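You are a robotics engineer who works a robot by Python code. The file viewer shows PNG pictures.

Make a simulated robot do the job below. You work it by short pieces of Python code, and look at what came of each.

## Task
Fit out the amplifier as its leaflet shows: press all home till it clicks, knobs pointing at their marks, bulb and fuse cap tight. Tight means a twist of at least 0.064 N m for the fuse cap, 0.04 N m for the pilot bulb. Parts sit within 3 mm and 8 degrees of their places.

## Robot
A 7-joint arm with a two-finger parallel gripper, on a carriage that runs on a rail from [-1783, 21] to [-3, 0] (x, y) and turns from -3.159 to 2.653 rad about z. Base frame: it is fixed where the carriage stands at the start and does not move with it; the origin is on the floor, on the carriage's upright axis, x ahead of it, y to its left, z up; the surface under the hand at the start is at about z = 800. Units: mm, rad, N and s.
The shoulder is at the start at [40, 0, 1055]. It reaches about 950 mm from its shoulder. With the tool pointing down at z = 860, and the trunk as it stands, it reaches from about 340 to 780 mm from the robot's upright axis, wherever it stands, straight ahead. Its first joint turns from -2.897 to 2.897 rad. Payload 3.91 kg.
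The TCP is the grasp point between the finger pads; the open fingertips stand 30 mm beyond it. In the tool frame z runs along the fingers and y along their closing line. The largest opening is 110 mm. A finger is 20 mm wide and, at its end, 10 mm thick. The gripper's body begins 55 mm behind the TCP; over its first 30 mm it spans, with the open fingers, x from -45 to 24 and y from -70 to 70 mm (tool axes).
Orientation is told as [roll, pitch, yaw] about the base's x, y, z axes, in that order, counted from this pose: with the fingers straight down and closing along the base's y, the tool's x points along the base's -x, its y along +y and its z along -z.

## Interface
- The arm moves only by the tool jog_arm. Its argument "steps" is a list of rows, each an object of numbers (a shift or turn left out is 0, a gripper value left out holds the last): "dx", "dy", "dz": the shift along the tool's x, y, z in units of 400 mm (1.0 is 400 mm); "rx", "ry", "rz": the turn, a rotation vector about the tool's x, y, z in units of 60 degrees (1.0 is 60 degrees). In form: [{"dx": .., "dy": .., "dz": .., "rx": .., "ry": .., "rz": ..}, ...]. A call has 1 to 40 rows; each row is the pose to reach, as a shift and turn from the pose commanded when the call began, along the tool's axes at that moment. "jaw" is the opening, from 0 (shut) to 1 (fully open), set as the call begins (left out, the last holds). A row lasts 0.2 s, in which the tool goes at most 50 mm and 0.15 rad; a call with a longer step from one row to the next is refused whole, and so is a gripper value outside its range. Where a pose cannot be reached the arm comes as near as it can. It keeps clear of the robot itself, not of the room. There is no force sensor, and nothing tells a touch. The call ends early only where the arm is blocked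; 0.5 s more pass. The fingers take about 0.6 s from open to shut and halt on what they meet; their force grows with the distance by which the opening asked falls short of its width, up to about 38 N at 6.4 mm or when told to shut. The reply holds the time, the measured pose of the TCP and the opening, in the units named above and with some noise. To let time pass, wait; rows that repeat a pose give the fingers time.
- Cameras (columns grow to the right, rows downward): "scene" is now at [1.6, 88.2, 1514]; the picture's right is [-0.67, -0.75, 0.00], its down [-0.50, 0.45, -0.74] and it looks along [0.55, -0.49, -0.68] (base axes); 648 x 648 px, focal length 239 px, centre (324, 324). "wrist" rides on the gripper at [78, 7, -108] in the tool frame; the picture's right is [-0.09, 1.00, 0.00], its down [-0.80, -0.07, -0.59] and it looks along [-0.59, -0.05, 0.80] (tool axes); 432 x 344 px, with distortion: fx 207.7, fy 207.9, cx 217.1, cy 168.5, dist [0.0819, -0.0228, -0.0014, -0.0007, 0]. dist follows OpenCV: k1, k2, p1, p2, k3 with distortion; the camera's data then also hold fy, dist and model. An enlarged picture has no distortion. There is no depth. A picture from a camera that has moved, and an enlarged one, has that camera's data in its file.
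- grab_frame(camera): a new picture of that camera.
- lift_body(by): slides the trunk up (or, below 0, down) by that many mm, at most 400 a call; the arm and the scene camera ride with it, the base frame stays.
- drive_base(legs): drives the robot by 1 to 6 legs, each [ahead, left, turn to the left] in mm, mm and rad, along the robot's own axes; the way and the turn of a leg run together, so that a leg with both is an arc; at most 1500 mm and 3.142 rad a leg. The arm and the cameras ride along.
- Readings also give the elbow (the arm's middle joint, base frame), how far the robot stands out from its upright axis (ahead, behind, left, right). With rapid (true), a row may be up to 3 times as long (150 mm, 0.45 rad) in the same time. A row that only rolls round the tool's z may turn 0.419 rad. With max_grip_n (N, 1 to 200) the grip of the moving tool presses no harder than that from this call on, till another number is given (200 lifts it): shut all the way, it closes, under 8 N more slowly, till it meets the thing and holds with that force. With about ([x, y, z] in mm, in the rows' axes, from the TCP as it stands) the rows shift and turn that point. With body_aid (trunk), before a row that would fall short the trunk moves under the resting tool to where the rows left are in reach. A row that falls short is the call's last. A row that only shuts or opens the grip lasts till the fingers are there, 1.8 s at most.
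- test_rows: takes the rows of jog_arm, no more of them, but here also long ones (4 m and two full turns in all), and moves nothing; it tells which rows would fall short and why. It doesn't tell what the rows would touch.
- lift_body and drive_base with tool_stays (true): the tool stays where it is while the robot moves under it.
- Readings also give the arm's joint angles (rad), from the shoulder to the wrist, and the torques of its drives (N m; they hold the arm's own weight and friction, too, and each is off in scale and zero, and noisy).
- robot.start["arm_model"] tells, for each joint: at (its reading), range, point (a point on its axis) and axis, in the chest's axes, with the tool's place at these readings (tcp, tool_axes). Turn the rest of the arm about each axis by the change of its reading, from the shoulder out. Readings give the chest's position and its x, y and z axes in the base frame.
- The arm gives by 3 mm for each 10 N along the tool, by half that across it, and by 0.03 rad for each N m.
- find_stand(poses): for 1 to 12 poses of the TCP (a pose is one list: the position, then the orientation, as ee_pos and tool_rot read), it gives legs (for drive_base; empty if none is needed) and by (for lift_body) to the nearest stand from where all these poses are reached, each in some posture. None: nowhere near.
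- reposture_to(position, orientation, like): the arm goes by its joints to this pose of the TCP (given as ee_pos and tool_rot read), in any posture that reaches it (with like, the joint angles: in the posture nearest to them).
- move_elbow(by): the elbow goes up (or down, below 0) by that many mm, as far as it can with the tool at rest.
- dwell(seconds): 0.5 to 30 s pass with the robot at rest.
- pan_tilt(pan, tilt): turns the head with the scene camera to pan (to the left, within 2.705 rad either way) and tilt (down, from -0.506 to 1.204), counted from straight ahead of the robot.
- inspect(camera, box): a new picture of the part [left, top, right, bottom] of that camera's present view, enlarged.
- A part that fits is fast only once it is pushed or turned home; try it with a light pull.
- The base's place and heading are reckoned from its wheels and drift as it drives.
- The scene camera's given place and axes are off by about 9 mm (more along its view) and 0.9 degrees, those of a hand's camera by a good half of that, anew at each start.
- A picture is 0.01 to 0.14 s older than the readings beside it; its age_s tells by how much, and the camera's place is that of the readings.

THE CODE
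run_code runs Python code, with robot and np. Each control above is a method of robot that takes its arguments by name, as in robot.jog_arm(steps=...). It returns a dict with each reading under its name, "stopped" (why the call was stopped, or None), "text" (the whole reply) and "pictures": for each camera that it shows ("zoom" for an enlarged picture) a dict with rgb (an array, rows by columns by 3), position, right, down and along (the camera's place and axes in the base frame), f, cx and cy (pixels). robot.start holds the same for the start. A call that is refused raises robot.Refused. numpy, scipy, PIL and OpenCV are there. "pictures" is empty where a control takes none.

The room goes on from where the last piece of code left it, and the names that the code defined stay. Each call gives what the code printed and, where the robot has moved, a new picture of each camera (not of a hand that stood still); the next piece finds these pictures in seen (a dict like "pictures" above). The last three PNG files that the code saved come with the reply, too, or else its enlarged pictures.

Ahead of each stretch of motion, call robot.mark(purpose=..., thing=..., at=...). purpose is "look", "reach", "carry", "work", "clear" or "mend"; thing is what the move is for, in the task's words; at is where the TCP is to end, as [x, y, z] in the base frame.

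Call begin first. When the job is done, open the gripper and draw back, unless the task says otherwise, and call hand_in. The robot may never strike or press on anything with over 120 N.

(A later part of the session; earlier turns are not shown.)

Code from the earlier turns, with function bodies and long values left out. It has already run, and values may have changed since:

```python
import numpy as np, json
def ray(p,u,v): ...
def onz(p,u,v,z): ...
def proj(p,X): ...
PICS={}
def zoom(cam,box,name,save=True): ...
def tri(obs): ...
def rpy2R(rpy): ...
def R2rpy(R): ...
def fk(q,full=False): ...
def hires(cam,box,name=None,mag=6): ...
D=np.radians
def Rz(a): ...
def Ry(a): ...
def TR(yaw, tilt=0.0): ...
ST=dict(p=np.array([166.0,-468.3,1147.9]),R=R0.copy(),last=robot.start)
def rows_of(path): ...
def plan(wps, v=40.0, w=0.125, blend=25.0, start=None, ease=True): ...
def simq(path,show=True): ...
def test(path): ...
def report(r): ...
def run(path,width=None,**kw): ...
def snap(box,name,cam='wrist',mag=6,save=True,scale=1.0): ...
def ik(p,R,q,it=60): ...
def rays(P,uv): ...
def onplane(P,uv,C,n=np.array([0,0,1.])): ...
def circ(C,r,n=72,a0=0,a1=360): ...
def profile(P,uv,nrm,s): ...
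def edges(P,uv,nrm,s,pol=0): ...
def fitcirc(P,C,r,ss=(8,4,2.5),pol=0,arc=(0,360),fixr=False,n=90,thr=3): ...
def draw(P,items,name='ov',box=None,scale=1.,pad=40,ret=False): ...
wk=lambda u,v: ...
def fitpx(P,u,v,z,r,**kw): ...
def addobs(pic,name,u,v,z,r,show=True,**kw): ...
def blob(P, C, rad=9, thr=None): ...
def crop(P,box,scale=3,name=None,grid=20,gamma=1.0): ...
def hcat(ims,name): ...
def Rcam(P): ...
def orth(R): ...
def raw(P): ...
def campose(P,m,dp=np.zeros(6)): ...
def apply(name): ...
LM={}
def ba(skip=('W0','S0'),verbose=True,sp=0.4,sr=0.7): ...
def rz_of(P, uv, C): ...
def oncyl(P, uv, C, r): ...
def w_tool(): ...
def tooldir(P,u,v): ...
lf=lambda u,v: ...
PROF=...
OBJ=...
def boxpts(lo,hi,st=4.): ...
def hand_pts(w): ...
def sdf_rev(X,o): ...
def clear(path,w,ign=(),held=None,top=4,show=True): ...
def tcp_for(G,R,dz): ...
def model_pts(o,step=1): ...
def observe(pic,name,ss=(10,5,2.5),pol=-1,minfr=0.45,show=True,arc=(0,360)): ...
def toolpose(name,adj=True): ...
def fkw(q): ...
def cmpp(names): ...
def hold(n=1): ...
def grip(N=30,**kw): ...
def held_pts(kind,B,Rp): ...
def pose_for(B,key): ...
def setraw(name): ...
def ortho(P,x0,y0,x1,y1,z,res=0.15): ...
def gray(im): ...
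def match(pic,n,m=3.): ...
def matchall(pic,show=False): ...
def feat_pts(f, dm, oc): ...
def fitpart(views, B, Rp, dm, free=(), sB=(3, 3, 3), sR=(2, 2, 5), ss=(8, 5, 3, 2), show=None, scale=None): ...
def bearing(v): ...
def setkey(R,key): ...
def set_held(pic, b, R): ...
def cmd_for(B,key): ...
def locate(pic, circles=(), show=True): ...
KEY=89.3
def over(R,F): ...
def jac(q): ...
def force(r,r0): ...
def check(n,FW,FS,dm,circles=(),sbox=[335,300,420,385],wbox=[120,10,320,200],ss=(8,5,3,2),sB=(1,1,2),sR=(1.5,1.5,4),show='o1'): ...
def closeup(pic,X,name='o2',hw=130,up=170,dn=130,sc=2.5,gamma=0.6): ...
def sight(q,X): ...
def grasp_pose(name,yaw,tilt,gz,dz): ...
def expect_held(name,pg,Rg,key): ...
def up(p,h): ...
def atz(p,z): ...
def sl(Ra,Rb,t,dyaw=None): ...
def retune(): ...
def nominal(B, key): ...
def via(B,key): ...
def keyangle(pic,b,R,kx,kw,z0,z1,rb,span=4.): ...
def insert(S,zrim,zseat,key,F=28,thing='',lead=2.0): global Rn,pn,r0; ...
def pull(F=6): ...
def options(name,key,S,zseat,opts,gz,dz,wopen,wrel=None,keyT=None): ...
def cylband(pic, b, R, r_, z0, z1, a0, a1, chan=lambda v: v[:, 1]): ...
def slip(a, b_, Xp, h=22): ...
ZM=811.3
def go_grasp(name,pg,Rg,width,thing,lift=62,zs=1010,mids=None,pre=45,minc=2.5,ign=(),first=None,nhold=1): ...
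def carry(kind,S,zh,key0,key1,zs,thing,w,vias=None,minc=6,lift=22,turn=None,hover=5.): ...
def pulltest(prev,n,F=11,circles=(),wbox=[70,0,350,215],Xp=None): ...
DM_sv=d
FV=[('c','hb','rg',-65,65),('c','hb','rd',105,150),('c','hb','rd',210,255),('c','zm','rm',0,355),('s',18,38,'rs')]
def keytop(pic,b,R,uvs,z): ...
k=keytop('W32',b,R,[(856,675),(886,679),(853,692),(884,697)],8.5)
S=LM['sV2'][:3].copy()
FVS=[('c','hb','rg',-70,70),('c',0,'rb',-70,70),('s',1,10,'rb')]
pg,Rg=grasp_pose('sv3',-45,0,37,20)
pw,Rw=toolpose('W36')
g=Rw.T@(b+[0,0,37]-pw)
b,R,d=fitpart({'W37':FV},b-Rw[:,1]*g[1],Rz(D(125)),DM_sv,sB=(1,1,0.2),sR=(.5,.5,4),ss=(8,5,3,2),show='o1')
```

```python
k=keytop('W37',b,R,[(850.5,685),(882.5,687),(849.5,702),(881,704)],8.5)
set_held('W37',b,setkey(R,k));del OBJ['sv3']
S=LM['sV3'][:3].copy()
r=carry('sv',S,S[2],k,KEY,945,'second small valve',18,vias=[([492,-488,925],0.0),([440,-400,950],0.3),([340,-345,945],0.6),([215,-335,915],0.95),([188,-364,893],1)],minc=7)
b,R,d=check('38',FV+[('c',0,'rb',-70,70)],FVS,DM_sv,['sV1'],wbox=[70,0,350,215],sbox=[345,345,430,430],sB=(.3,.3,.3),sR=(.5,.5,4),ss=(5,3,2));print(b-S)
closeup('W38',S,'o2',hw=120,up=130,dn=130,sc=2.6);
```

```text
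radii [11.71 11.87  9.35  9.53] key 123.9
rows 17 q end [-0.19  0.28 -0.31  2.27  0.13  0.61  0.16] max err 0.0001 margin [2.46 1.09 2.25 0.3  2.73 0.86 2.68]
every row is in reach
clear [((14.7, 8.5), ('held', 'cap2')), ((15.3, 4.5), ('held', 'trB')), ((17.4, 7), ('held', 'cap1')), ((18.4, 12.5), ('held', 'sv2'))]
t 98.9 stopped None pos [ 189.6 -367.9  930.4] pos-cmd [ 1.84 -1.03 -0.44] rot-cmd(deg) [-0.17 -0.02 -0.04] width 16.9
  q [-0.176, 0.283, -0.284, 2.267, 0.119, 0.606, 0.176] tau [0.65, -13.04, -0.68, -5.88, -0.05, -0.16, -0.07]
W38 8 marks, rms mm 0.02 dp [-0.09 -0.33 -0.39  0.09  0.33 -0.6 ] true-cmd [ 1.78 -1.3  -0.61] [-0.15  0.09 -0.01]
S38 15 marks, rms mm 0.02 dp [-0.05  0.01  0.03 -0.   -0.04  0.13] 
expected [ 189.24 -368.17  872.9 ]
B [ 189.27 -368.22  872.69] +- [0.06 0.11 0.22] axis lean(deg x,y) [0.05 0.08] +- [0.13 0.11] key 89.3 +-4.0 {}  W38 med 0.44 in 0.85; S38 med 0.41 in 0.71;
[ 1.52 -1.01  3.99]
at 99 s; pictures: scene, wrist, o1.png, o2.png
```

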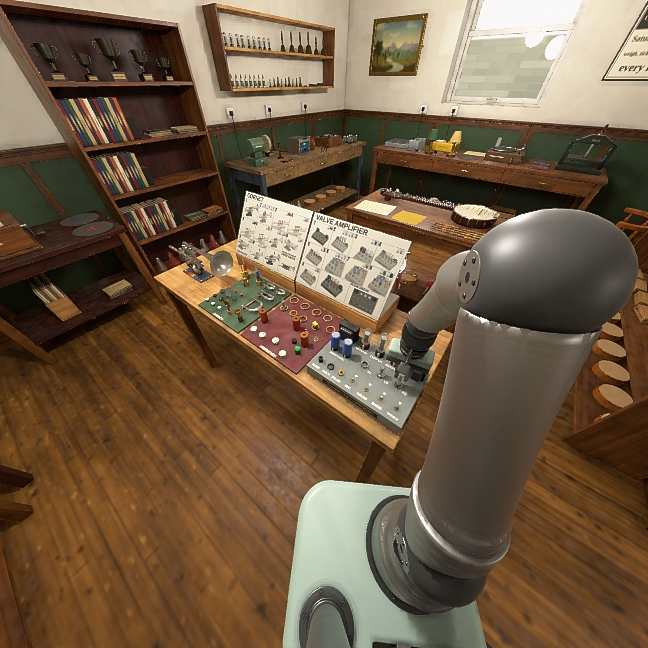

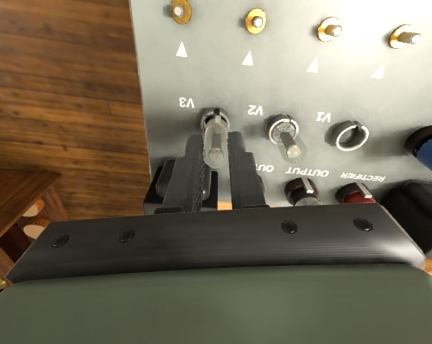

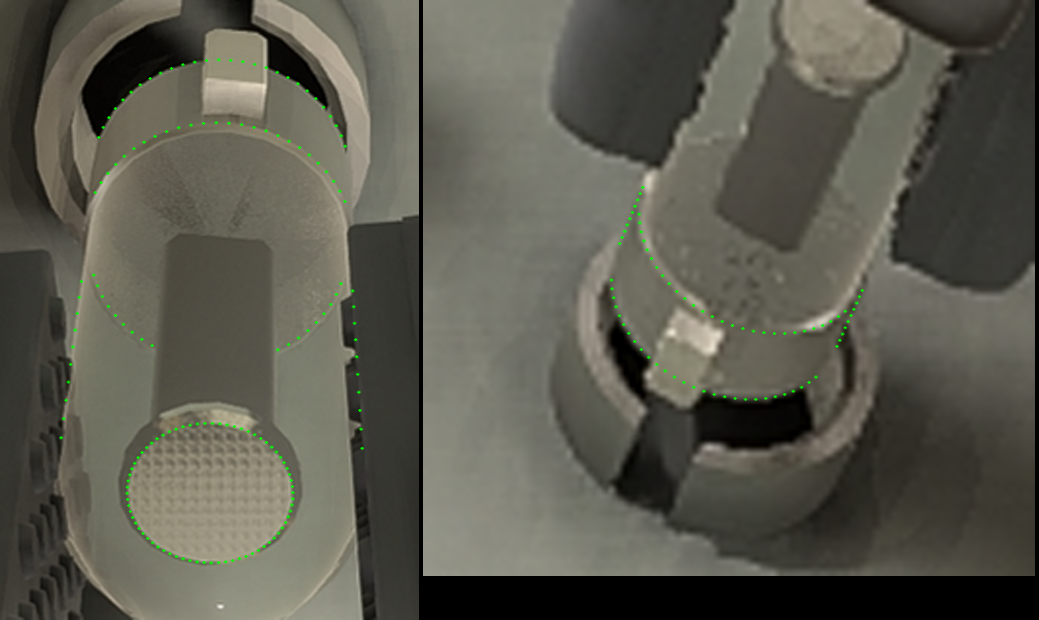

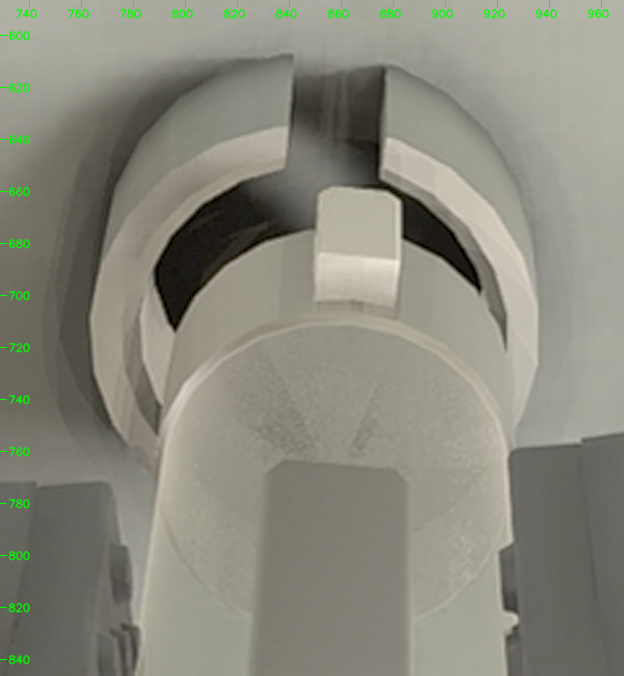

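```python
set_held('W38',b,R)
r=insert(S,S[2],858.3,KEY,25,'second small valve')
b,R,d=check('39',FV,None,DM_sv,['sV1'],wbox=[70,0,350,215],sB=(.3,.3,.5),sR=(.5,.5,4),ss=(5,3,2),show=None);print(b-S);slip('W38','W39',[11,0,8.5])
closeup('W39',S,'o2',hw=120,up=130,dn=130,sc=2.2);
assert b[2]<859
dz=pulltest('W39','40',9,['sV1'],Xp=[11,0,8.5])
```

```text
t 100.7 stopped None pos [ 187.8 -366.9  916.3] pos-cmd [ 1.63 -0.95  7.35] rot-cmd(deg) [-0.15 -0.48 -0.05] width 16.9
  q [-0.15, 0.314, -0.269, 2.279, 0.15, 0.562, 0.14] tau [1.82, -5.09, -1.5, -1.26, -0.55, -0.18, -0.02]
  force on tool about [ 3.3  1.5 21.1] dtau [ 1.17  7.95 -0.82  4.62 -0.5  -0.02  0.05]
W39 8 marks, rms mm 0.03 dp [ 0.15  0.29 -0.26  0.55  0.54  0.26] true-cmd [ 1.38 -1.36  7.01] [-0.14 -0.4  -0.07]
expected [ 187.8  -367.26  858.42]
B [ 187.77 -367.33  858.22] +- [0.09 0.14 0.32] axis lean(deg x,y) [-0.4  -0.07] +- [0.2  0.14] key 89.3 +-4.0 {}  W39 med 0.40 in 0.84;
[  0.02  -0.12 -10.48]
slip W38 W39 [0. 0.] ncc 0.78
t 101.6 stopped None pos [ 187.7 -366.8  916.5] pos-cmd [ 1.49 -0.85 -2.65] rot-cmd(deg) [-0.26 -0.56 -0.05] width 16.9
  q [-0.15, 0.307, -0.269, 2.285, 0.148, 0.559, 0.14] tau [1.83, -14.62, -1.81, -4.49, -0.52, 0.93, -0.11]
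  force on tool about [ 5.3 -3.9 -6.8] dtau [ 1.18 -1.58 -1.13  1.39 -0.47  1.09 -0.04]
W40 8 marks, rms mm 0.05 dp [ 0.47 -0.21 -0.77  0.98  0.93  0.23] true-cmd [ 1.26 -1.24 -3.12] [-0.25 -0.48 -0.05]
hand rose by [-0.08  0.12  0.06]
slip W39 W40 [0. 0.] ncc 1.00
at 102 s; pictures: scene, wrist, o2.png
```

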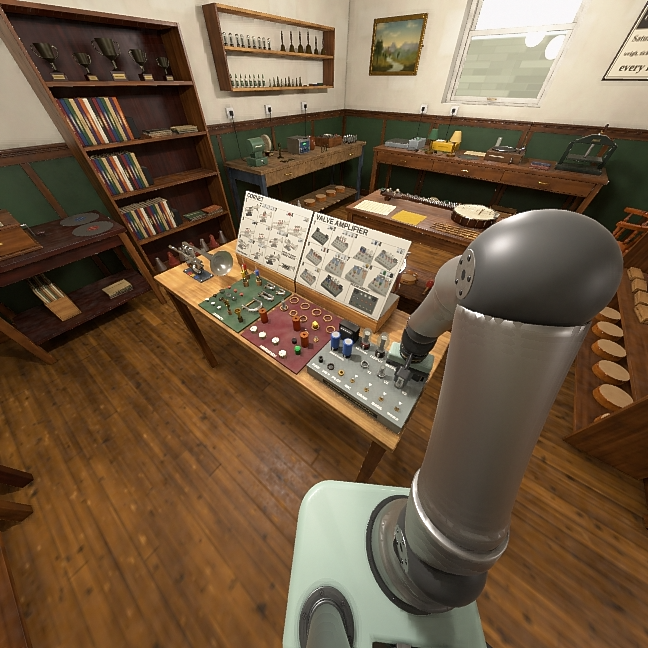

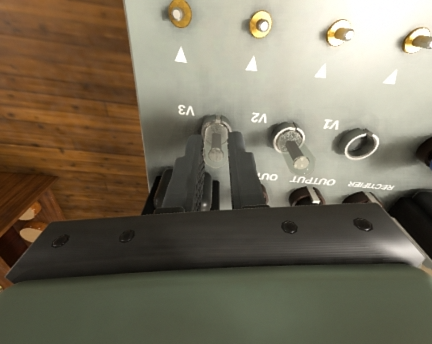

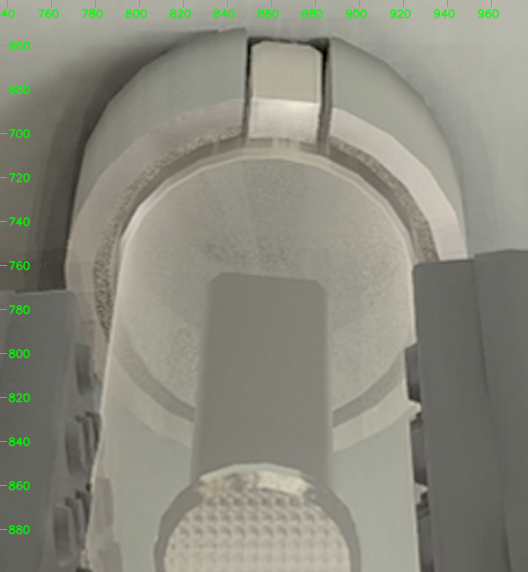

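```python
OBJ['sv3']=('sv',187.8,-367.2,858.3);OFF=np.array([0.,-0.8,1.0])
pg,Rg=grasp_pose('sv1',-38,30,35,19)
r=go_grasp('sv1',pg,Rg,34,'third small valve',lift=45,mids=[(np.array([270,-350,990.]),TR(-72,5)),(np.array([480,-380,985.]),TR(-52,20)),(pg+[-35,22,75],Rg)],pre=35,minc=2.5)
snap([70,0,370,215],'W41',save=False);locate('W41',['ringS1','ringD','ringE','ringO1'])
b,R,d=fitpart({'W41':FV},OBJ['sv1'][1:4],Rz(D(160)),DM_sv,sB=(1,1,0.1),sR=(.1,.1,4),ss=(8,5,3,2))
pw,Rw=toolpose('W41');g=Rw.T@(b+[0,0,35]-pw);print('grasp point in tool',g);assert abs(g[1])<2
r=grip(30)
snap([70,0,370,215],'W42',save=False);locate('W42',['ringS1','ringD','ringE','ringO1'])
b,R,d=fitpart({'W42':FV},b-Rw[:,1]*g[1],Rz(D(160)),DM_sv,sB=(1,1,0.2),sR=(.5,.5,4),ss=(8,5,3,2),show='o1')
closeup('W42',b,'o2',hw=120,up=100,dn=150,sc=2.6);
```

```text
rows 22 q end [-0.53  1.3  -0.02  0.61 -0.1   0.72  0.23] max err 0.0001 margin [2.32 0.76 2.28 0.28 2.73 1.26 2.64]
every row is in reach
clear [((5.9, 0), ('fingers', 'sv3')), ((6.9, 21), ('fingers', 'sv1')), ((19.5, 21), ('fingers', 'mat')), ((23.0, 0), ('fingers', 'sv2'))]
t 106.7 stopped None pos [ 744.1 -442.3  862.2] pos-cmd [ 0.45 -0.16  0.45] rot-cmd(deg) [ 0.03 -0.2  -0.02] width 33.9
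  q [-0.532, 1.3, -0.038, 0.6, -0.075, 0.724, 0.223] tau [-0.16, -29.23, -0.35, -8.76, -0.14, -0.76, -0.02]
W41 4 marks, rms mm 0.03 dp [-0.39 -0.92 -0.57  0.06  0.54  0.07] true-cmd [ 0.23 -1.51  0.05] [ 0.04 -0.21  0.05]
B [ 751.15 -448.81  811.29] +- [0.11 0.1  0.08] axis lean(deg x,y) [-0.01 -0.  ] +- [0.09 0.09] key 160.0 +-4.0 {}  W41 med 0.26 in 0.90;
grasp point in tool [ 0.09  0.36 17.89]
t 107.7 stopped None pos [ 744.1 -442.3  862.2] pos-cmd [ 0.45 -0.16  0.45] rot-cmd(deg) [ 0.03 -0.2  -0.02] width 16.5
  q [-0.532, 1.3, -0.038, 0.6, -0.075, 0.724, 0.223] tau [0.19, -29.28, -0.56, -8.87, -0.11, -0.73, -0.06]
W42 4 marks, rms mm 0.03 dp [-0.17 -0.49 -0.1   0.03  0.27  0.34] true-cmd [ 0.48 -1.06  0.52] [ 0.04 -0.23  0.06]
B [ 751.38 -448.83  811.39] +- [0.15 0.15 0.12] axis lean(deg x,y) [ 0.14 -0.03] +- [0.21 0.22] key 160.0 +-4.0 {}  W42 med 0.22 in 0.84;
at 108 s; pictures: scene, wrist, o1.png, o2.png
```

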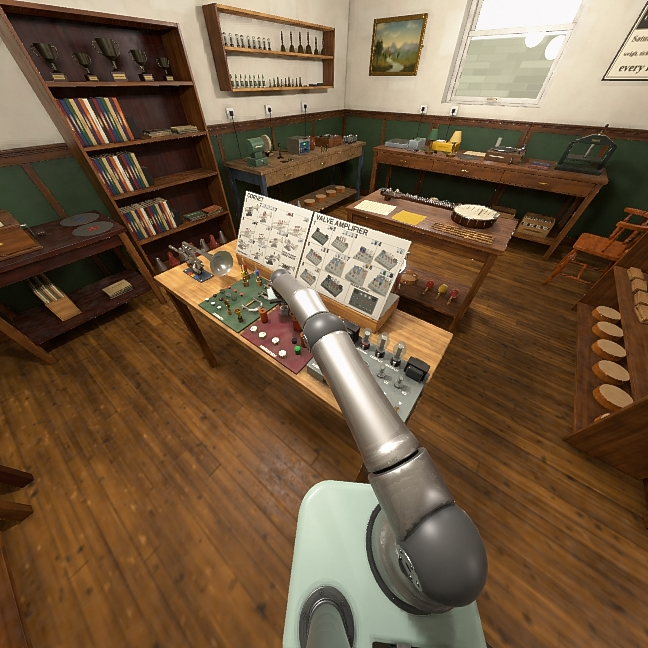

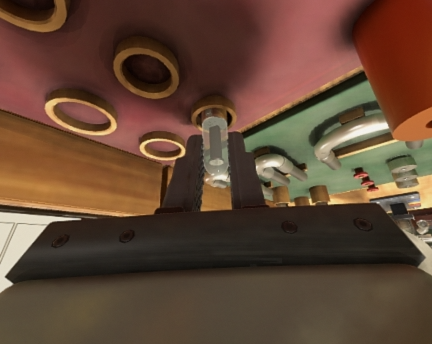

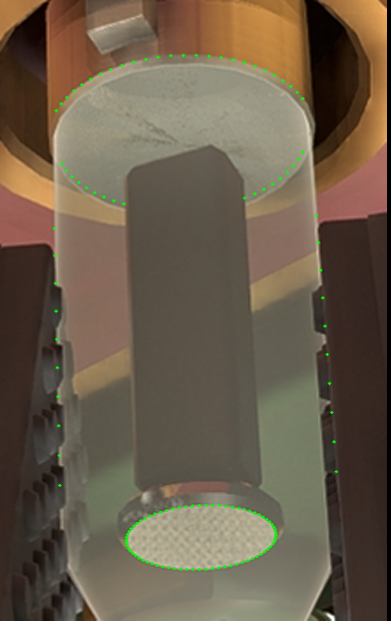

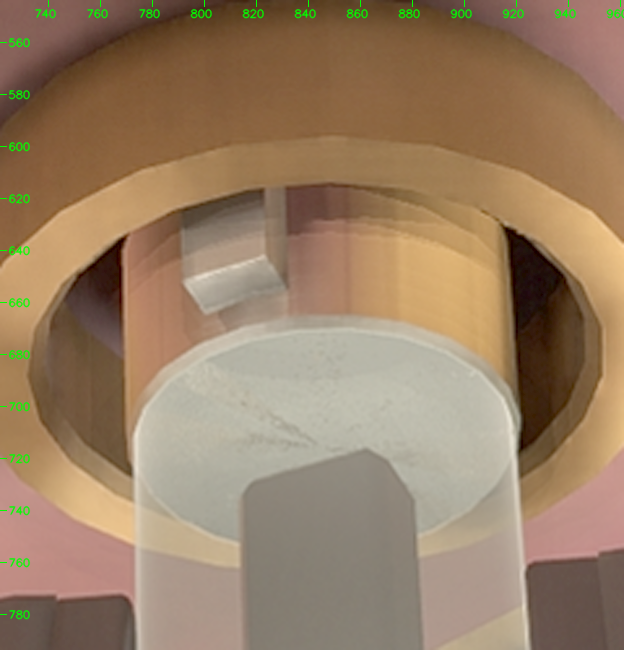

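```python
k=keytop('W42',b,R,[(792,652),(823.5,642),(800,664),(831,654)],8.5)
set_held('W42',b,setkey(R,k));del OBJ['sv1']
S=LM['sV1'][:3].copy();OFF=np.array([0.3,-0.9,0.3])
r=carry('sv',S,S[2],k,KEY,900,'third small valve',18,vias=[([728,-432,880],0.05),([490,-322,905],0.6),([335,-318,902],0.97),([309,-360,892],1)],minc=7)
b,R,d=check('43',FV+[('c',0,'rb',-70,70)],None,DM_sv,[],wbox=[70,0,350,215],sB=(.2,.2,.2),sR=(.4,.4,4),ss=(5,3,2));print(b-S)
print(fitcirc(PICS['W43'],S,12.5,ss=(5,3,2),pol=0,arc=(-10,170)))
closeup('W43',S,'o2',hw=130,up=130,dn=130,sc=2.6);
```

```text
radii [11.37 11.42  8.99  9.05] key 160.2
rows 18 q end [-1.18  0.58 -0.92  2.22 -0.14  0.38  1.4 ] max err 0.0001 margin [1.49 0.77 1.58 0.34 2.69 1.28 1.55]
every row is in reach
clear [((16.9, 13), ('fingers', 'cap2')), ((18.1, 5), ('held', 'can2')), ((20.2, 10.5), ('fingers', 'cap1')), ((22.3, 11), ('held', 'holder'))]
t 111.6 stopped None pos [ 309.9 -358.   924.6] pos-cmd [-0.58  1.07  0.34] rot-cmd(deg) [-0.2   0.37 -0.01] width 16.5
  q [-1.194, 0.581, -0.935, 2.224, -0.129, 0.375, 1.386] tau [0.41, -12.89, -3.78, -5.48, -0.19, -0.33, -0.06]
W43 7 marks, rms mm 0.04 dp [ 0.21 -0.54  0.46  0.84 -0.07 -0.48] true-cmd [-0.72  0.71  1.05] [-0.14  0.22  0.05]
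expected [ 306.63 -367.3   874.48]
B [ 306.66 -367.29  874.44] +- [0.08 0.12 0.11] axis lean(deg x,y) [0.2  0.21] +- [0.21 0.15] key 89.4 +-4.0 {}  W43 med 0.33 in 0.77;
[-1.18  1.49  5.74]
(array([ 307.82, -368.76,  868.7 ]), np.float64(12.432975292754346), 0.27646706960985334, 0.7666666666666667)
at 112 s; pictures: scene, wrist, o1.png, o2.png
```

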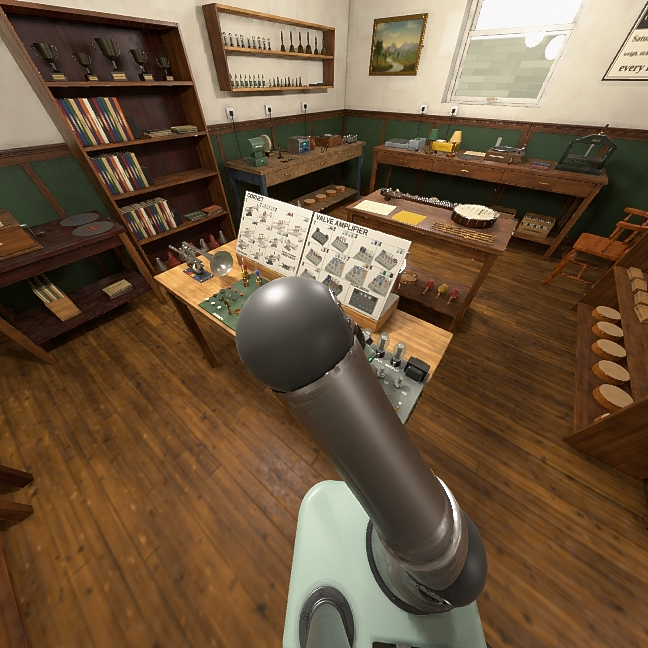

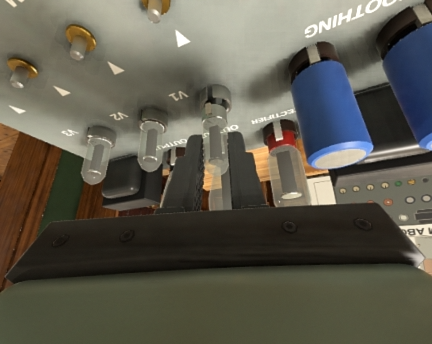

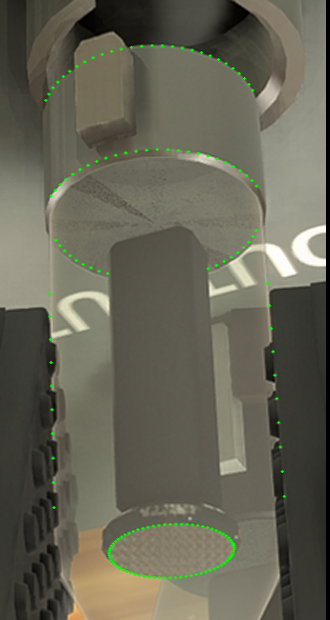

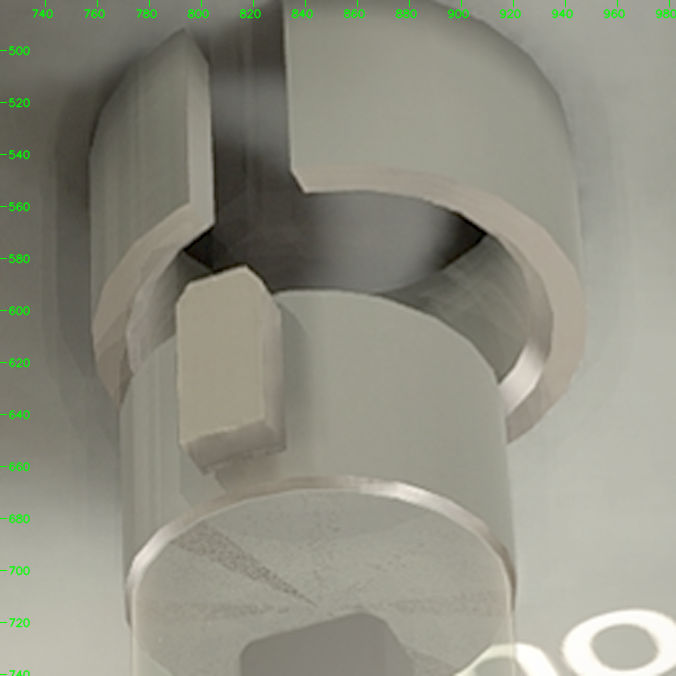

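```python
set_held('W43',b,setkey(R,88.8))
r=insert(S,S[2],858.3,KEY,25,'third small valve')
b,R,d=check('44',FV,None,DM_sv,[],wbox=[70,0,350,215],sB=(.3,.3,.5),sR=(.8,.8,4),ss=(5,3,2),show=None);print(b-S);slip('W43','W44',[0,0,42])
closeup('W44',S,'o2',hw=120,up=130,dn=130,sc=2.2);
assert b[2]<859
dz=pulltest('W44','45',11,[],Xp=[11,0,8.5])
```

```text
t 113.3 stopped None pos [ 309.8 -360.2  909.2] pos-cmd [-1.12  2.06  7.59] rot-cmd(deg) [-0.12  0.21  0.04] width 16.5
  q [-1.148, 0.613, -0.89, 2.222, -0.108, 0.335, 1.372] tau [0.36, -7.66, -0.32, -2.11, 0.69, -1.04, 0.06]
  force on tool about [-2.9  4.6 23.3] dtau [-0.05  5.23  3.46  3.37  0.88 -0.71  0.12]
W44 6 marks, rms mm 0.03 dp [ 0.36 -0.41  0.25  0.65 -0.06  0.05] true-cmd [-0.3   1.58  7.62] [-0.02  0.22  0.03]
expected [ 307.77 -369.34  858.29]
B [ 307.74 -369.3   858.24] +- [0.11 0.16 0.14] axis lean(deg x,y) [-0.03 -0.32] +- [0.27 0.2 ] key 89.3 +-4.0 {}  W44 med 0.24 in 0.82;
[ -0.1   -0.51 -10.46]
slip W43 W44 [3.11 1.15] ncc 0.60
t 114.3 stopped None pos [ 309.8 -360.4  909.5] pos-cmd [-1.83 -0.36 -1.56] rot-cmd(deg) [0.25 0.24 0.01] width 16.5
  q [-1.15, 0.607, -0.892, 2.224, -0.108, 0.34, 1.37] tau [-1.01, -15.36, -4.88, -8.16, -0.36, -1.1, 0.05]
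  force on tool about [-2.9 -0.5 -8.4] dtau [-1.42 -2.47 -1.1  -2.68 -0.17 -0.77  0.11]
W45 6 marks, rms mm 0.02 dp [ 0.56 -0.72 -0.4   0.19 -0.36  0.17] true-cmd [-0.97 -0.78 -1.57] [0.22 0.22 0.03]
hand rose by [ 0.04 -0.13  0.25]
slip W44 W45 [0. 0.] ncc 0.98
at 114 s; pictures: scene, wrist, o2.png
```

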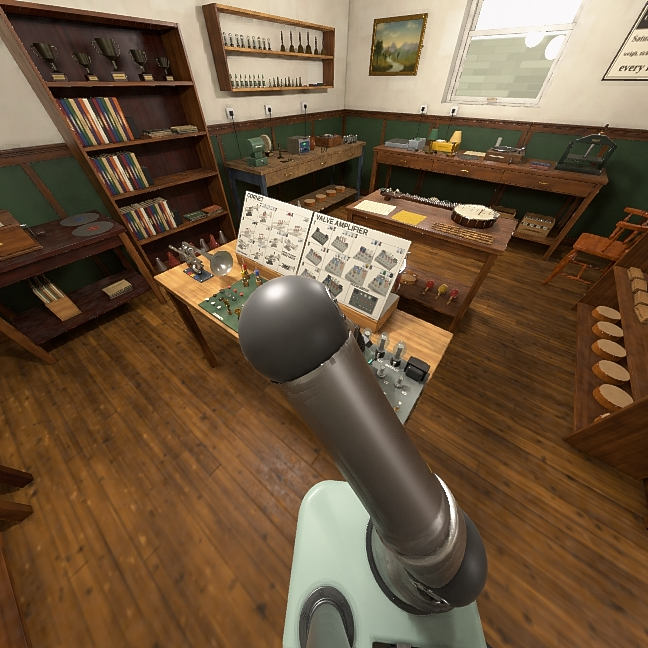

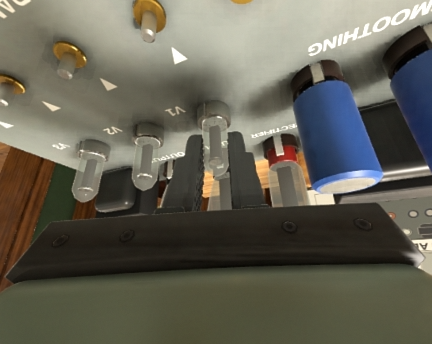

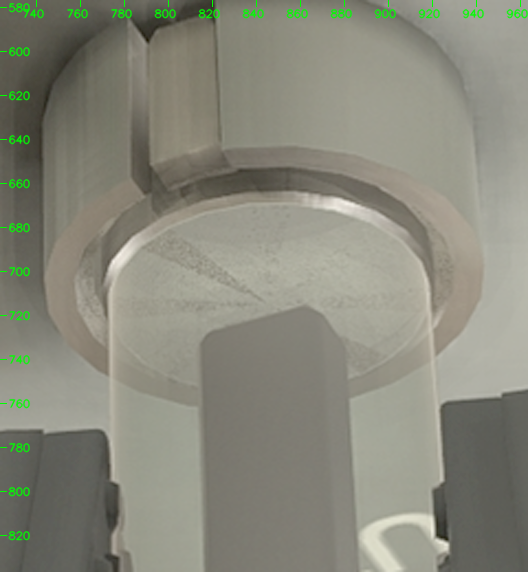

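```python
OBJ['sv1']=('sv',307.8,-369.0,858.3)
DM_can=dict(rc=14.82,ht=LM['can2'][2]-ZM,rh=4.5,z0=0.)
FK_=[('c','ht','rc',0,355),('c','ht','rh',0,355),('s',4,28,'rc'),('c','z0','rc',-70,70)]
b,R,d=fitpart({'W2':FK_,'W23':FK_,'S1':FK_},OBJ['can2'][1:4],np.eye(3),DM_can,free=['rc','ht','rh','z0'],sB=(1,1,.01),sR=(.02,.02,1),ss=(8,5,3,2),show='o1');DM_can=d
b,R,d=fitpart({'W17':FK_,'S1':FK_},OBJ['can1'][1:4],np.eye(3),DM_can,sB=(1,1,.3),sR=(.02,.02,1),ss=(8,5,3,2))
PROF['can']=[(0,14.9),(58,14.9)]
options('can1',0,LM['sV1'],858.2,[(-23,21),(-35,22),(-10,22)],44,19,42,keyT=-55)
options('can2',0,LM['sV2'],858.2,[(-40,5),(-60,5),(-20,5)],44,19,42,keyT=-35)
options('can3',0,LM['sV3'],858.2,[(-40,5),(-60,5),(-20,5),(-80,5)],44,19,42,keyT=-35)
```

```text
B [ 627.11 -392.39  811.3 ] +- [0.08 0.07 0.01] axis lean(deg x,y) [0. 0.] +- [0.02 0.02] key 0.0 +-1.0 {'rc': 14.72, 'ht': 58.05, 'rh': 4.95, 'z0': -0.86}  W2 med 0.23 in 0.97; W23 med 0.20 in 0.97; S1 med 0.17 in 0.97;
B [ 763.42 -345.    811.1 ] +- [0.09 0.03 0.08] axis lean(deg x,y) [-0.  0.] +- [0.02 0.02] key 360.0 +-1.0 {}  W17 med 0.19 in 0.97; S1 med 0.34 in 0.99;
(-23, 21) -> yaw -78 err 0.000 margin 0.28 j4 0.66 q [-0.59  0.35 -0.38  2.29 -0.34  0.24  0.93] sight -4 | pick [(28.4, 'f', 'knob1'), (29.8, 'f', 'mat')] | place [(11.5, 'f', 'sv1'), (16.9, 'f', 'sv2')]
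(-35, 22) -> yaw -90 err 0.000 margin 0.30 j4 0.68 q [-0.77  0.39 -0.53  2.26 -0.32  0.29  1.14] sight -11 | pick [(29.8, 'f', 'mat'), (33.0, 'f', 'knob1')] | place [(11.2, 'f', 'sv1'), (19.2, 'f', 'sv2')]
(-10, 22) -> yaw -65 err 0.000 margin 0.24 j4 0.68 q [-0.41  0.32 -0.22  2.32 -0.38  0.16  0.7 ] sight -7 | pick [(25.5, 'f', 'knob1'), (29.8, 'f', 'mat')] | place [(11.3, 'f', 'sv1'), (13.5, 'f', 'sv2')]
(-40, 5) -> yaw -75 err 0.000 margin 0.33 j4 1.01 q [-0.2   0.32 -0.16  2.24  0.04  0.5   0.31] sight 20 | pick [(26.9, 'f', 'fuse'), (30.7, 'f', 'plug')] | place [(11.5, 'f', 'sv2'), (17.7, 'f', 'sv3')]
(-60, 5) -> yaw -95 err 0.000 margin 0.34 j4 0.99 q [-0.34  0.34 -0.3   2.23  0.08  0.52  0.63] sight 20 | pick [(17.7, 'f', 'fuse'), (29.9, 'f', 'plug')] | place [(11.1, 'f', 'sv2'), (19.0, 'f', 'sv3')]
(-20, 5) -> yaw -55 err 0.000 margin 0.32 j4 1.01 q [-0.04  0.31  0.    2.24  0.    0.5  -0.01] sight 20 | pick [(31.1, 'f', 'plug'), (31.9, 'f', 'mat')] | place [(11.2, 'f', 'sv2'), (20.1, 'f', 'sv3')]
(-40, 5) -> yaw -75 err 0.000 margin 0.23 j4 1.50 q [-0.08  0.26 -0.17  2.34  0.06  0.46  0.15] sight 18 | pick [(10.4, 'f', 'jewel'), (13.2, 'f', 'bulb')] | place [(11.4, 'f', 'sv3'), (18.1, 'f', 'sv2')]
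(-60, 5) -> yaw -95 err 0.000 margin 0.24 j4 1.49 q [-0.24  0.28 -0.33  2.33  0.09  0.48  0.49] sight 18 | pick [(15.7, 'f', 'bulb'), (16.6, 'f', 'fcap')] | place [(11.1, 'f', 'sv3'), (19.8, 'f', 'sv2')]
(-20, 5) -> yaw -55 err 0.000 margin 0.23 j4 1.50 q [ 0.1   0.26  0.    2.34  0.03  0.46 -0.18] sight 19 | pick [(1.5, 'f', 'jewel'), (13.5, 'f', 'bulb')] | place [(11.3, 'f', 'sv3'), (15.0, 'f', 'trAb')]
(-80, 5) -> yaw -115 err 0.000 margin 0.25 j4 1.47 q [-0.38  0.3  -0.48  2.32  0.14  0.51  0.8 ] sight 12 | pick [(15.5, 'f', 'fcap'), (24.4, 'f', 'bulb')] | place [(10.8, 'f', 'sv3'), (18.1, 'f', 'sv2')]
at 114 s; pictures: o1.png
```

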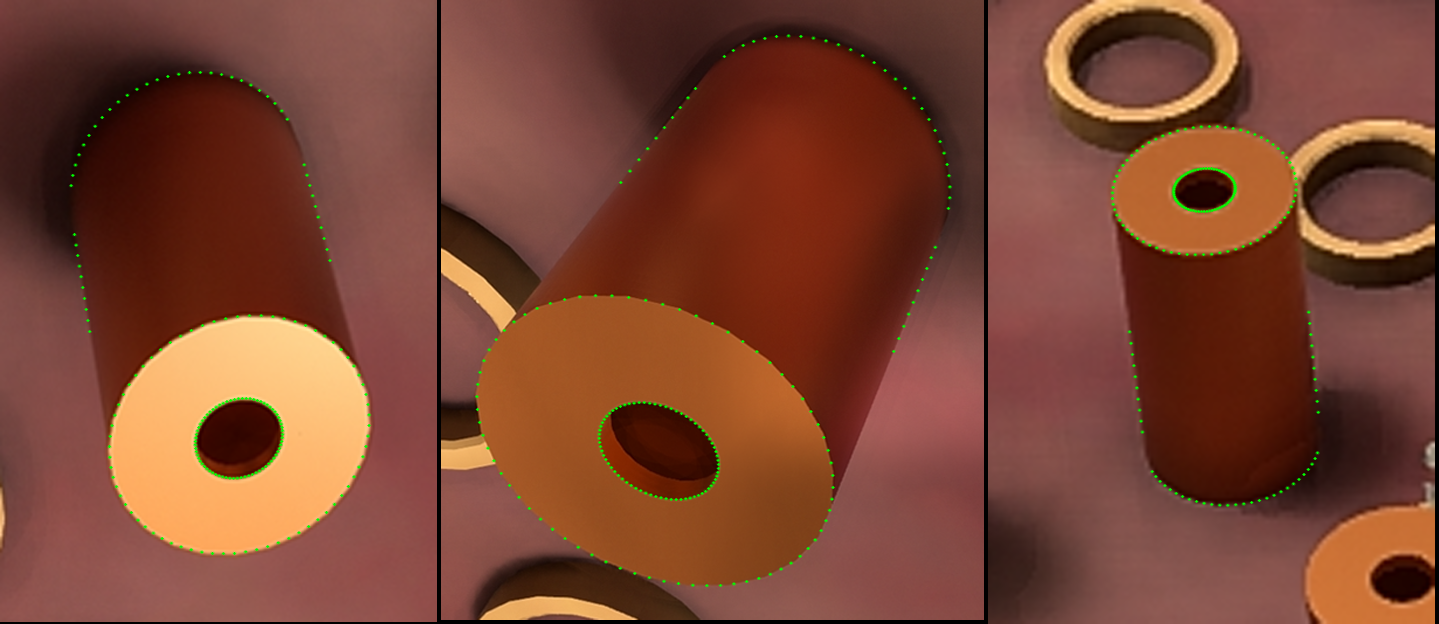

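```python
OBJ['can1']=('can',763.4,-345.0,ZM);OFF=np.array([0.2,-1.0,0.5])
pg,Rg=grasp_pose('can1',-30,22,44,19)
r=go_grasp('can1',pg,Rg,44,'screening can',lift=45,mids=[(np.array([380,-335,975.]),TR(-96,28)),(pg+[-50,15,75],TR(-33,22))],pre=40,minc=2.5)
r=grip(30)
snap([70,0,370,215],'W46',save=False);locate('W46',['ringS1','ringD','ringE','knob1','knob2'])
b,R,d=fitpart({'W46':FK_},OBJ['can1'][1:4],np.eye(3),DM_can,sB=(1,1,0.2),sR=(.5,.5,4),ss=(12,8,5,3,2),show='o1')
```

```text
rows 19 q end [-0.65  1.22 -0.04  0.7  -0.03  0.84  0.16] max err 0.0001 margin [1.62 0.84 1.6  0.34 2.69 1.13 1.63]
every row is in reach
clear [((0.4, 3.5), ('fingers', 'cap2')), ((6.3, 16), ('fingers', 'can1')), ((10.9, 2.5), ('fingers', 'sv1')), ((13.5, 7), ('fingers', 'cap1'))]
Traceback (most recent call last):
  File "code72", line 4, in <module>
    r=go_grasp('can1',pg,Rg,44,'screening can',lift=45,mids=[(np.array([380,-335,975.]),TR(-96,28)),(pg+[-50,15,75],TR(-33,22))],pre=40,minc=2.5)
  File "code52", line 8, in go_grasp
    assert c[0][0][0]>=minc and t.startswith('every row')
           ^^^^^^^^^^^^^^^^^^^^^^^^^^^^^^^^^^^^^^^^^^^^^^
AssertionError
at 114 s; pictures: scene, wrist
```

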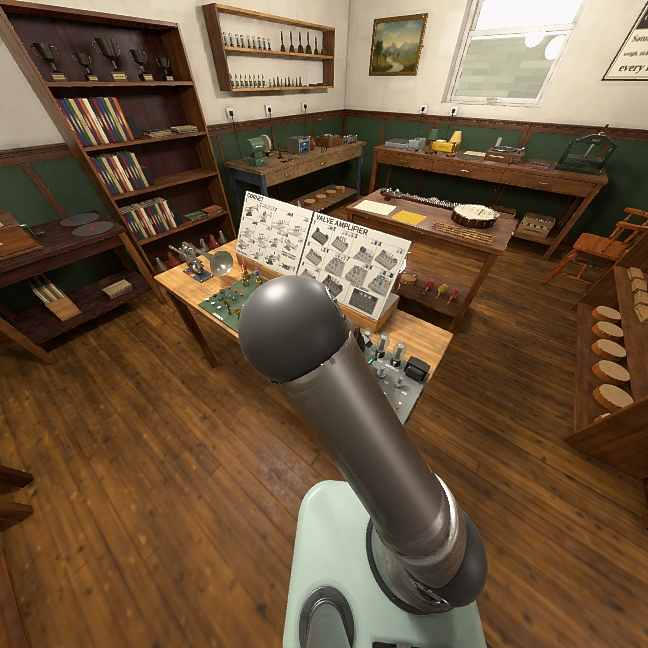

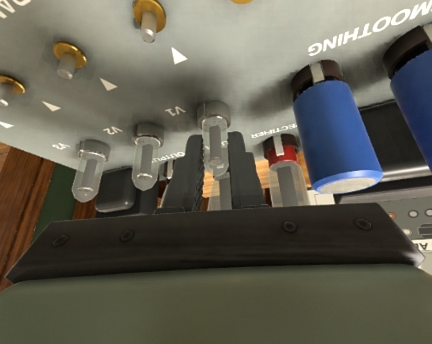

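```python
p0,Rc=ST['p'].copy(),ST['R'].copy()
r=go_grasp('can1',pg,Rg,44,'screening can',first=[(p0-Rc[:,2]*45+[0,0,25],Rc,26)],mids=[(np.array([400,-325,990.]),TR(-94,28)),(pg+[-50,15,75],TR(-33,22))],pre=40,minc=4)
r=grip(30)
snap([70,0,370,215],'W46',save=False);locate('W46',['ringS1','ringD','ringE','knob1','knob2'])
b,R,d=fitpart({'W46':FK_},OBJ['can1'][1:4],np.eye(3),DM_can,sB=(1,1,0.2),sR=(.5,.5,4),ss=(12,8,5,3,2),show='o1')
```

```text
rows 20 q end [-0.66  1.22 -0.07  0.7   0.01  0.84  0.15] max err 0.0001 margin [1.53 0.84 1.55 0.34 2.68 1.13 1.61]
every row is in reach
clear [((6.3, 17), ('fingers', 'can1')), ((11.5, 0), ('fingers', 'sv1')), ((13.6, 3.5), ('fingers', 'cap2')), ((17.0, 0), ('fingers', 'sv2'))]
t 118.9 stopped None pos [ 758.5 -342.1  873.6] pos-cmd [ 1.46 -1.66  1.18] rot-cmd(deg) [-0.3  -0.09 -0.05] width 43.8
  q [-0.654, 1.222, -0.063, 0.693, -0.003, 0.845, 0.157] tau [-0.03, -28.86, -0.49, -8.47, -0.06, -0.59, -0.02]
t 119.9 stopped None pos [ 758.5 -342.1  873.6] pos-cmd [ 1.46 -1.66  1.18] rot-cmd(deg) [-0.3  -0.09 -0.05] width 28.4
  q [-0.654, 1.222, -0.063, 0.693, -0.003, 0.845, 0.157] tau [0.2, -28.55, -0.45, -8.97, -0.09, -0.56, -0.05]
W46 3 marks, rms mm 0.03 dp [ 0.28  0.22  0.19  0.98  0.02 -0.62] true-cmd [ 0.45 -2.06  1.75] [-0.22 -0.11 -0.16]
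B [ 763.19 -345.78  811.41] +- [0.1  0.08 0.09] axis lean(deg x,y) [-0.02 -0.05] +- [0.08 0.08] key 0.0 +-4.0 {}  W46 med 0.13 in 0.94;
at 120 s; pictures: scene, wrist, o1.png
```

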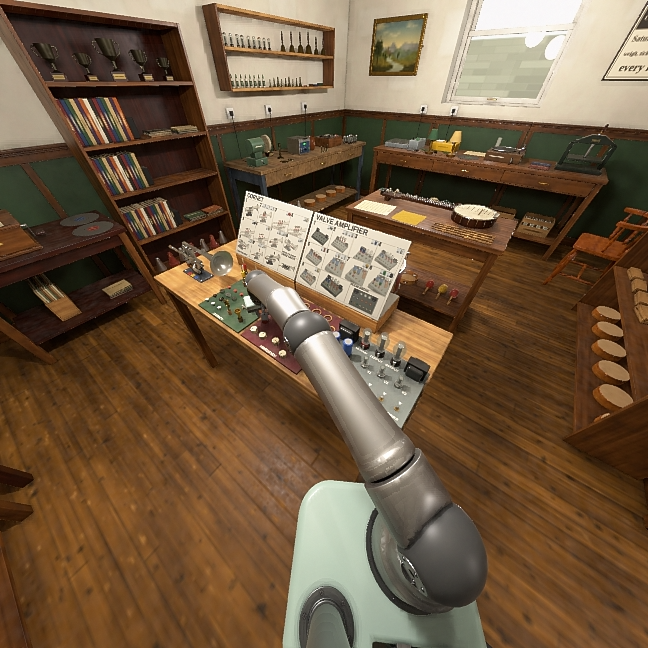

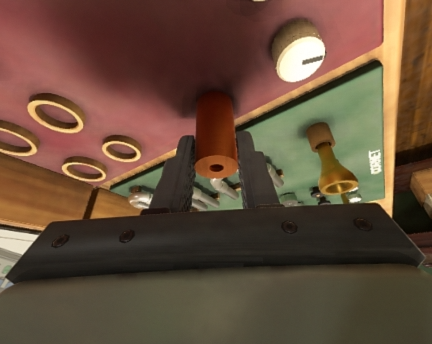

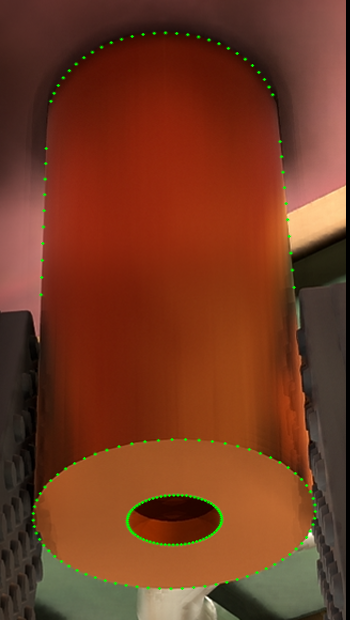

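```python
set_held('W46',b,R);del OBJ['can1']
S=LM['sV1'][:3].copy();OFF=np.array([0.,-0.3,0.6])
r=carry('can',S,915,0,-62,925,'screening can',30,vias=[([735,-338,880],0.05),([490,-320,915],0.6),([345,-322,935],0.95),([309,-364,940],1)],minc=5,hover=6)
b,R,d=check('47',FK_,None,DM_can,[],wbox=[70,0,350,215],sB=(.2,.2,.2),sR=(.4,.4,4),ss=(5,3,2));print(b-S)
closeup('W47',S+[0,0,40],'o2',hw=200,up=260,dn=200,sc=1.5);
```

```text
rows 17 q end [-1.    0.29 -0.77  2.21 -0.2   0.48  1.03] max err 0.0001 margin [1.74 0.85 1.78 0.36 2.6  1.15 1.89]
every row is in reach
clear [((12.5, 16), ('held', 'sv1')), ((17.3, 11.5), ('held', 'cap2')), ((20.5, 10.5), ('held', 'cap1')), ((32.5, 6.5), ('held', 'can3'))]
t 123.7 stopped None pos [ 308.1 -361.7  982.5] pos-cmd [-0.02  0.19 -0.65] rot-cmd(deg) [-0.17  0.19  0.1 ] width 28.4
  q [-1.012, 0.291, -0.792, 2.208, -0.199, 0.478, 1.025] tau [0.5, -11.29, -1.48, -6.98, -0.13, -0.27, -0.12]
W47 8 marks, rms mm 0.03 dp [ 0.07  0.04  0.34  0.19 -0.09 -0.76] true-cmd [-0.41 -0.38 -0.12] [-0.17  0.17  0.08]
expected [ 307.24 -369.05  920.3 ]
B [ 307.19 -368.99  920.31] +- [0.05 0.1  0.08] axis lean(deg x,y) [0.23 0.16] +- [0.09 0.06] key 298.1 +-4.0 {}  W47 med 0.11 in 0.96;
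[-0.64 -0.21 51.61]
at 124 s; pictures: scene, wrist, o1.png, o2.png
```

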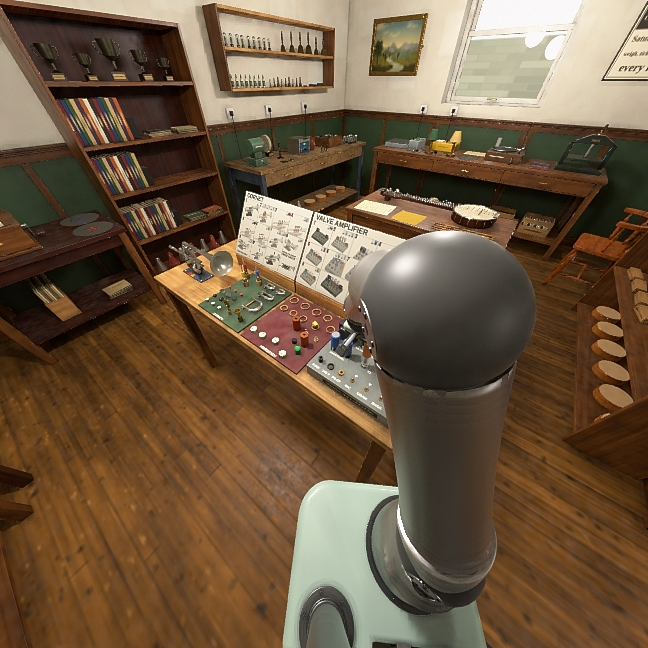

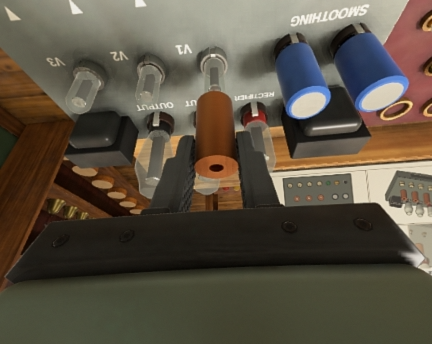

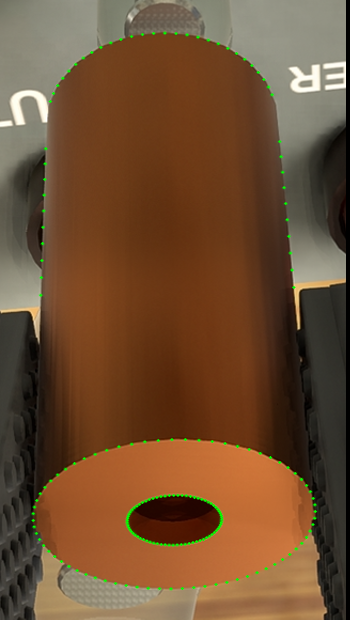

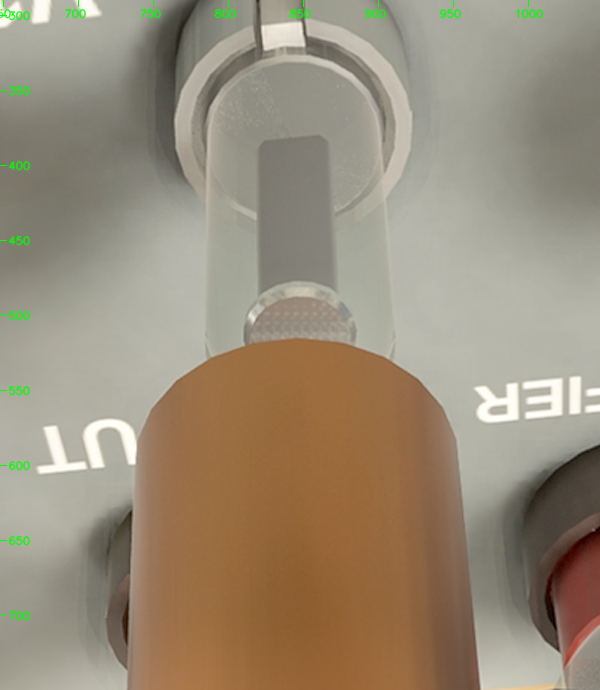

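```python
set_held('W47',b,R);kk=-62
pt,Rt=cmd_for(S+[0,0,5],kk);robot.mark(purpose='carry',thing='screening can',at=pt.tolist())
r=run(plan([(up(pt,42),Rt,6),(pt,Rt,14)]))
b,R,d=check('48',FK_,None,DM_can,[],wbox=[70,0,350,215],sB=(.2,.2,.2),sR=(.4,.4,4),ss=(5,3,2),show=None);print(b-S)
closeup('W48',S,'o2',hw=150,up=150,dn=130,sc=2);
```

```text
t 125.3 stopped None pos [ 308.5 -362.   936.4] pos-cmd [-0.02 -0.14 -0.17] rot-cmd(deg) [-0.01 -0.02  0.16] width 28.4
  q [-0.927, 0.393, -0.71, 2.241, -0.122, 0.344, 0.988] tau [0.3, -13.2, -1.93, -6.12, -0.14, -0.27, -0.07]
W48 7 marks, rms mm 0.03 dp [-0.06 -0.44 -0.17  0.19  0.19 -0.97] true-cmd [ 0.21 -0.6  -0.12] [-0.05 -0.02  0.14]
expected [ 308.68 -368.87  873.69]
B [ 308.69 -368.84  873.7 ] +- [0.06 0.1  0.09] axis lean(deg x,y) [-0.2  -0.14] +- [0.09 0.07] key 298.1 +-4.0 {}  W48 med 0.13 in 0.95;
[ 0.85 -0.06  5.  ]
at 125 s; pictures: scene, wrist, o2.png
```

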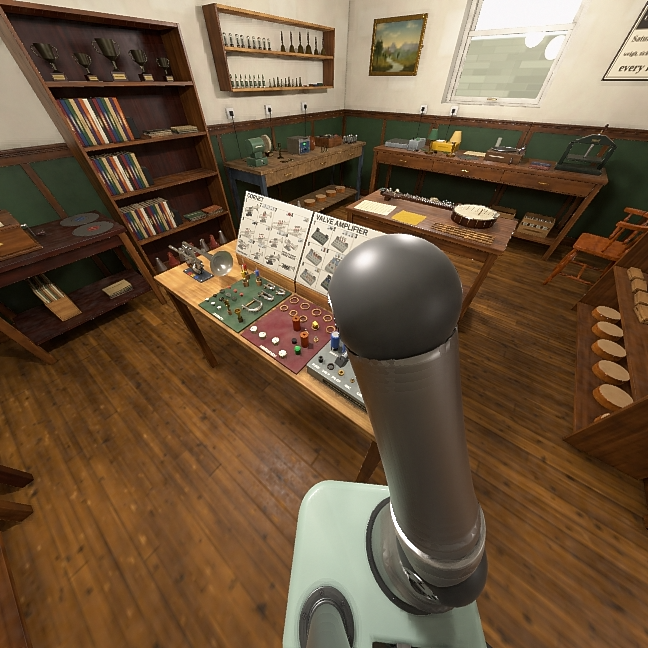

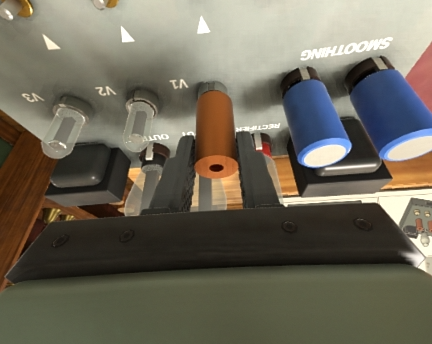

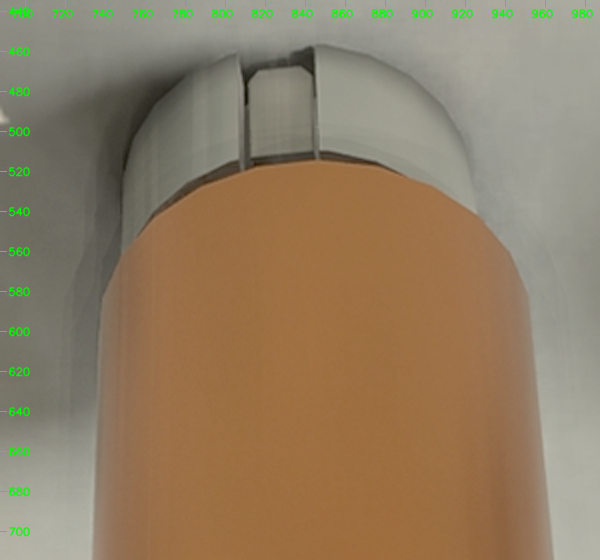

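```python
set_held('W48',b,R)
r=insert(S,S[2]+0.8,858.8,kk,26,'screening can',lead=1.5)
b,R,d=check('49',FK_,None,DM_can,[],wbox=[70,0,350,215],sB=(.3,.3,1),sR=(.8,.8,4),ss=(8,5,3,2),show=None);print(b-S)
closeup('W49',S,'o2',hw=150,up=150,dn=130,sc=2);
assert b[2]<859.5
dz=pulltest('W49','50',9,[],Xp=[0,0,58])
```

```text
t 127.0 stopped None pos [ 308.2 -361.5  921.5] pos-cmd [0.37 1.51 7.09] rot-cmd(deg) [-0.22 -0.26  0.19] width 28.4
  q [-0.901, 0.431, -0.684, 2.248, -0.101, 0.3, 0.983] tau [1.01, -5.77, -1.23, -2.36, 0.19, -0.77, 0.02]
  force on tool about [-2.9  7.9 24.8] dtau [ 0.71  7.43  0.7   3.76  0.33 -0.5   0.09]
W49 7 marks, rms mm 0.05 dp [-0.45 -0.23  0.18  1.03  0.9  -0.52] true-cmd [0.19 0.84 7.3 ] [-0.09 -0.21  0.18]
expected [ 307.96 -368.75  858.97]
B [ 307.84 -368.6   859.06] +- [0.06 0.13 0.1 ] axis lean(deg x,y) [-0.06 -0.05] +- [0.1  0.07] key 298.0 +-4.0 {}  W49 med 0.14 in 0.91;
[ 0.01  0.18 -9.64]
t 128.2 stopped None pos [ 308.3 -361.4  921.5] pos-cmd [ 0.38 -0.22 -2.66] rot-cmd(deg) [-0.21 -0.16  0.15] width 28.4
  q [-0.911, 0.428, -0.693, 2.253, -0.106, 0.3, 0.988] tau [-1.01, -14.88, -2.28, -7.73, -0.21, -0.97, -0.02]
  force on tool about [-2.2 -0.  -4.3] dtau [-1.31 -1.68 -0.35 -1.61 -0.07 -0.7   0.05]
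W50 7 marks, rms mm 0.05 dp [ 0.03 -0.7  -0.17  0.96 -0.07 -0.62] true-cmd [ 0.2  -0.94 -2.47] [-0.15 -0.18  0.15]
hand rose by [ 0.1   0.05 -0.01]
slip W49 W50 [0. 0.] ncc 0.99
at 128 s; pictures: scene, wrist, o2.png
```

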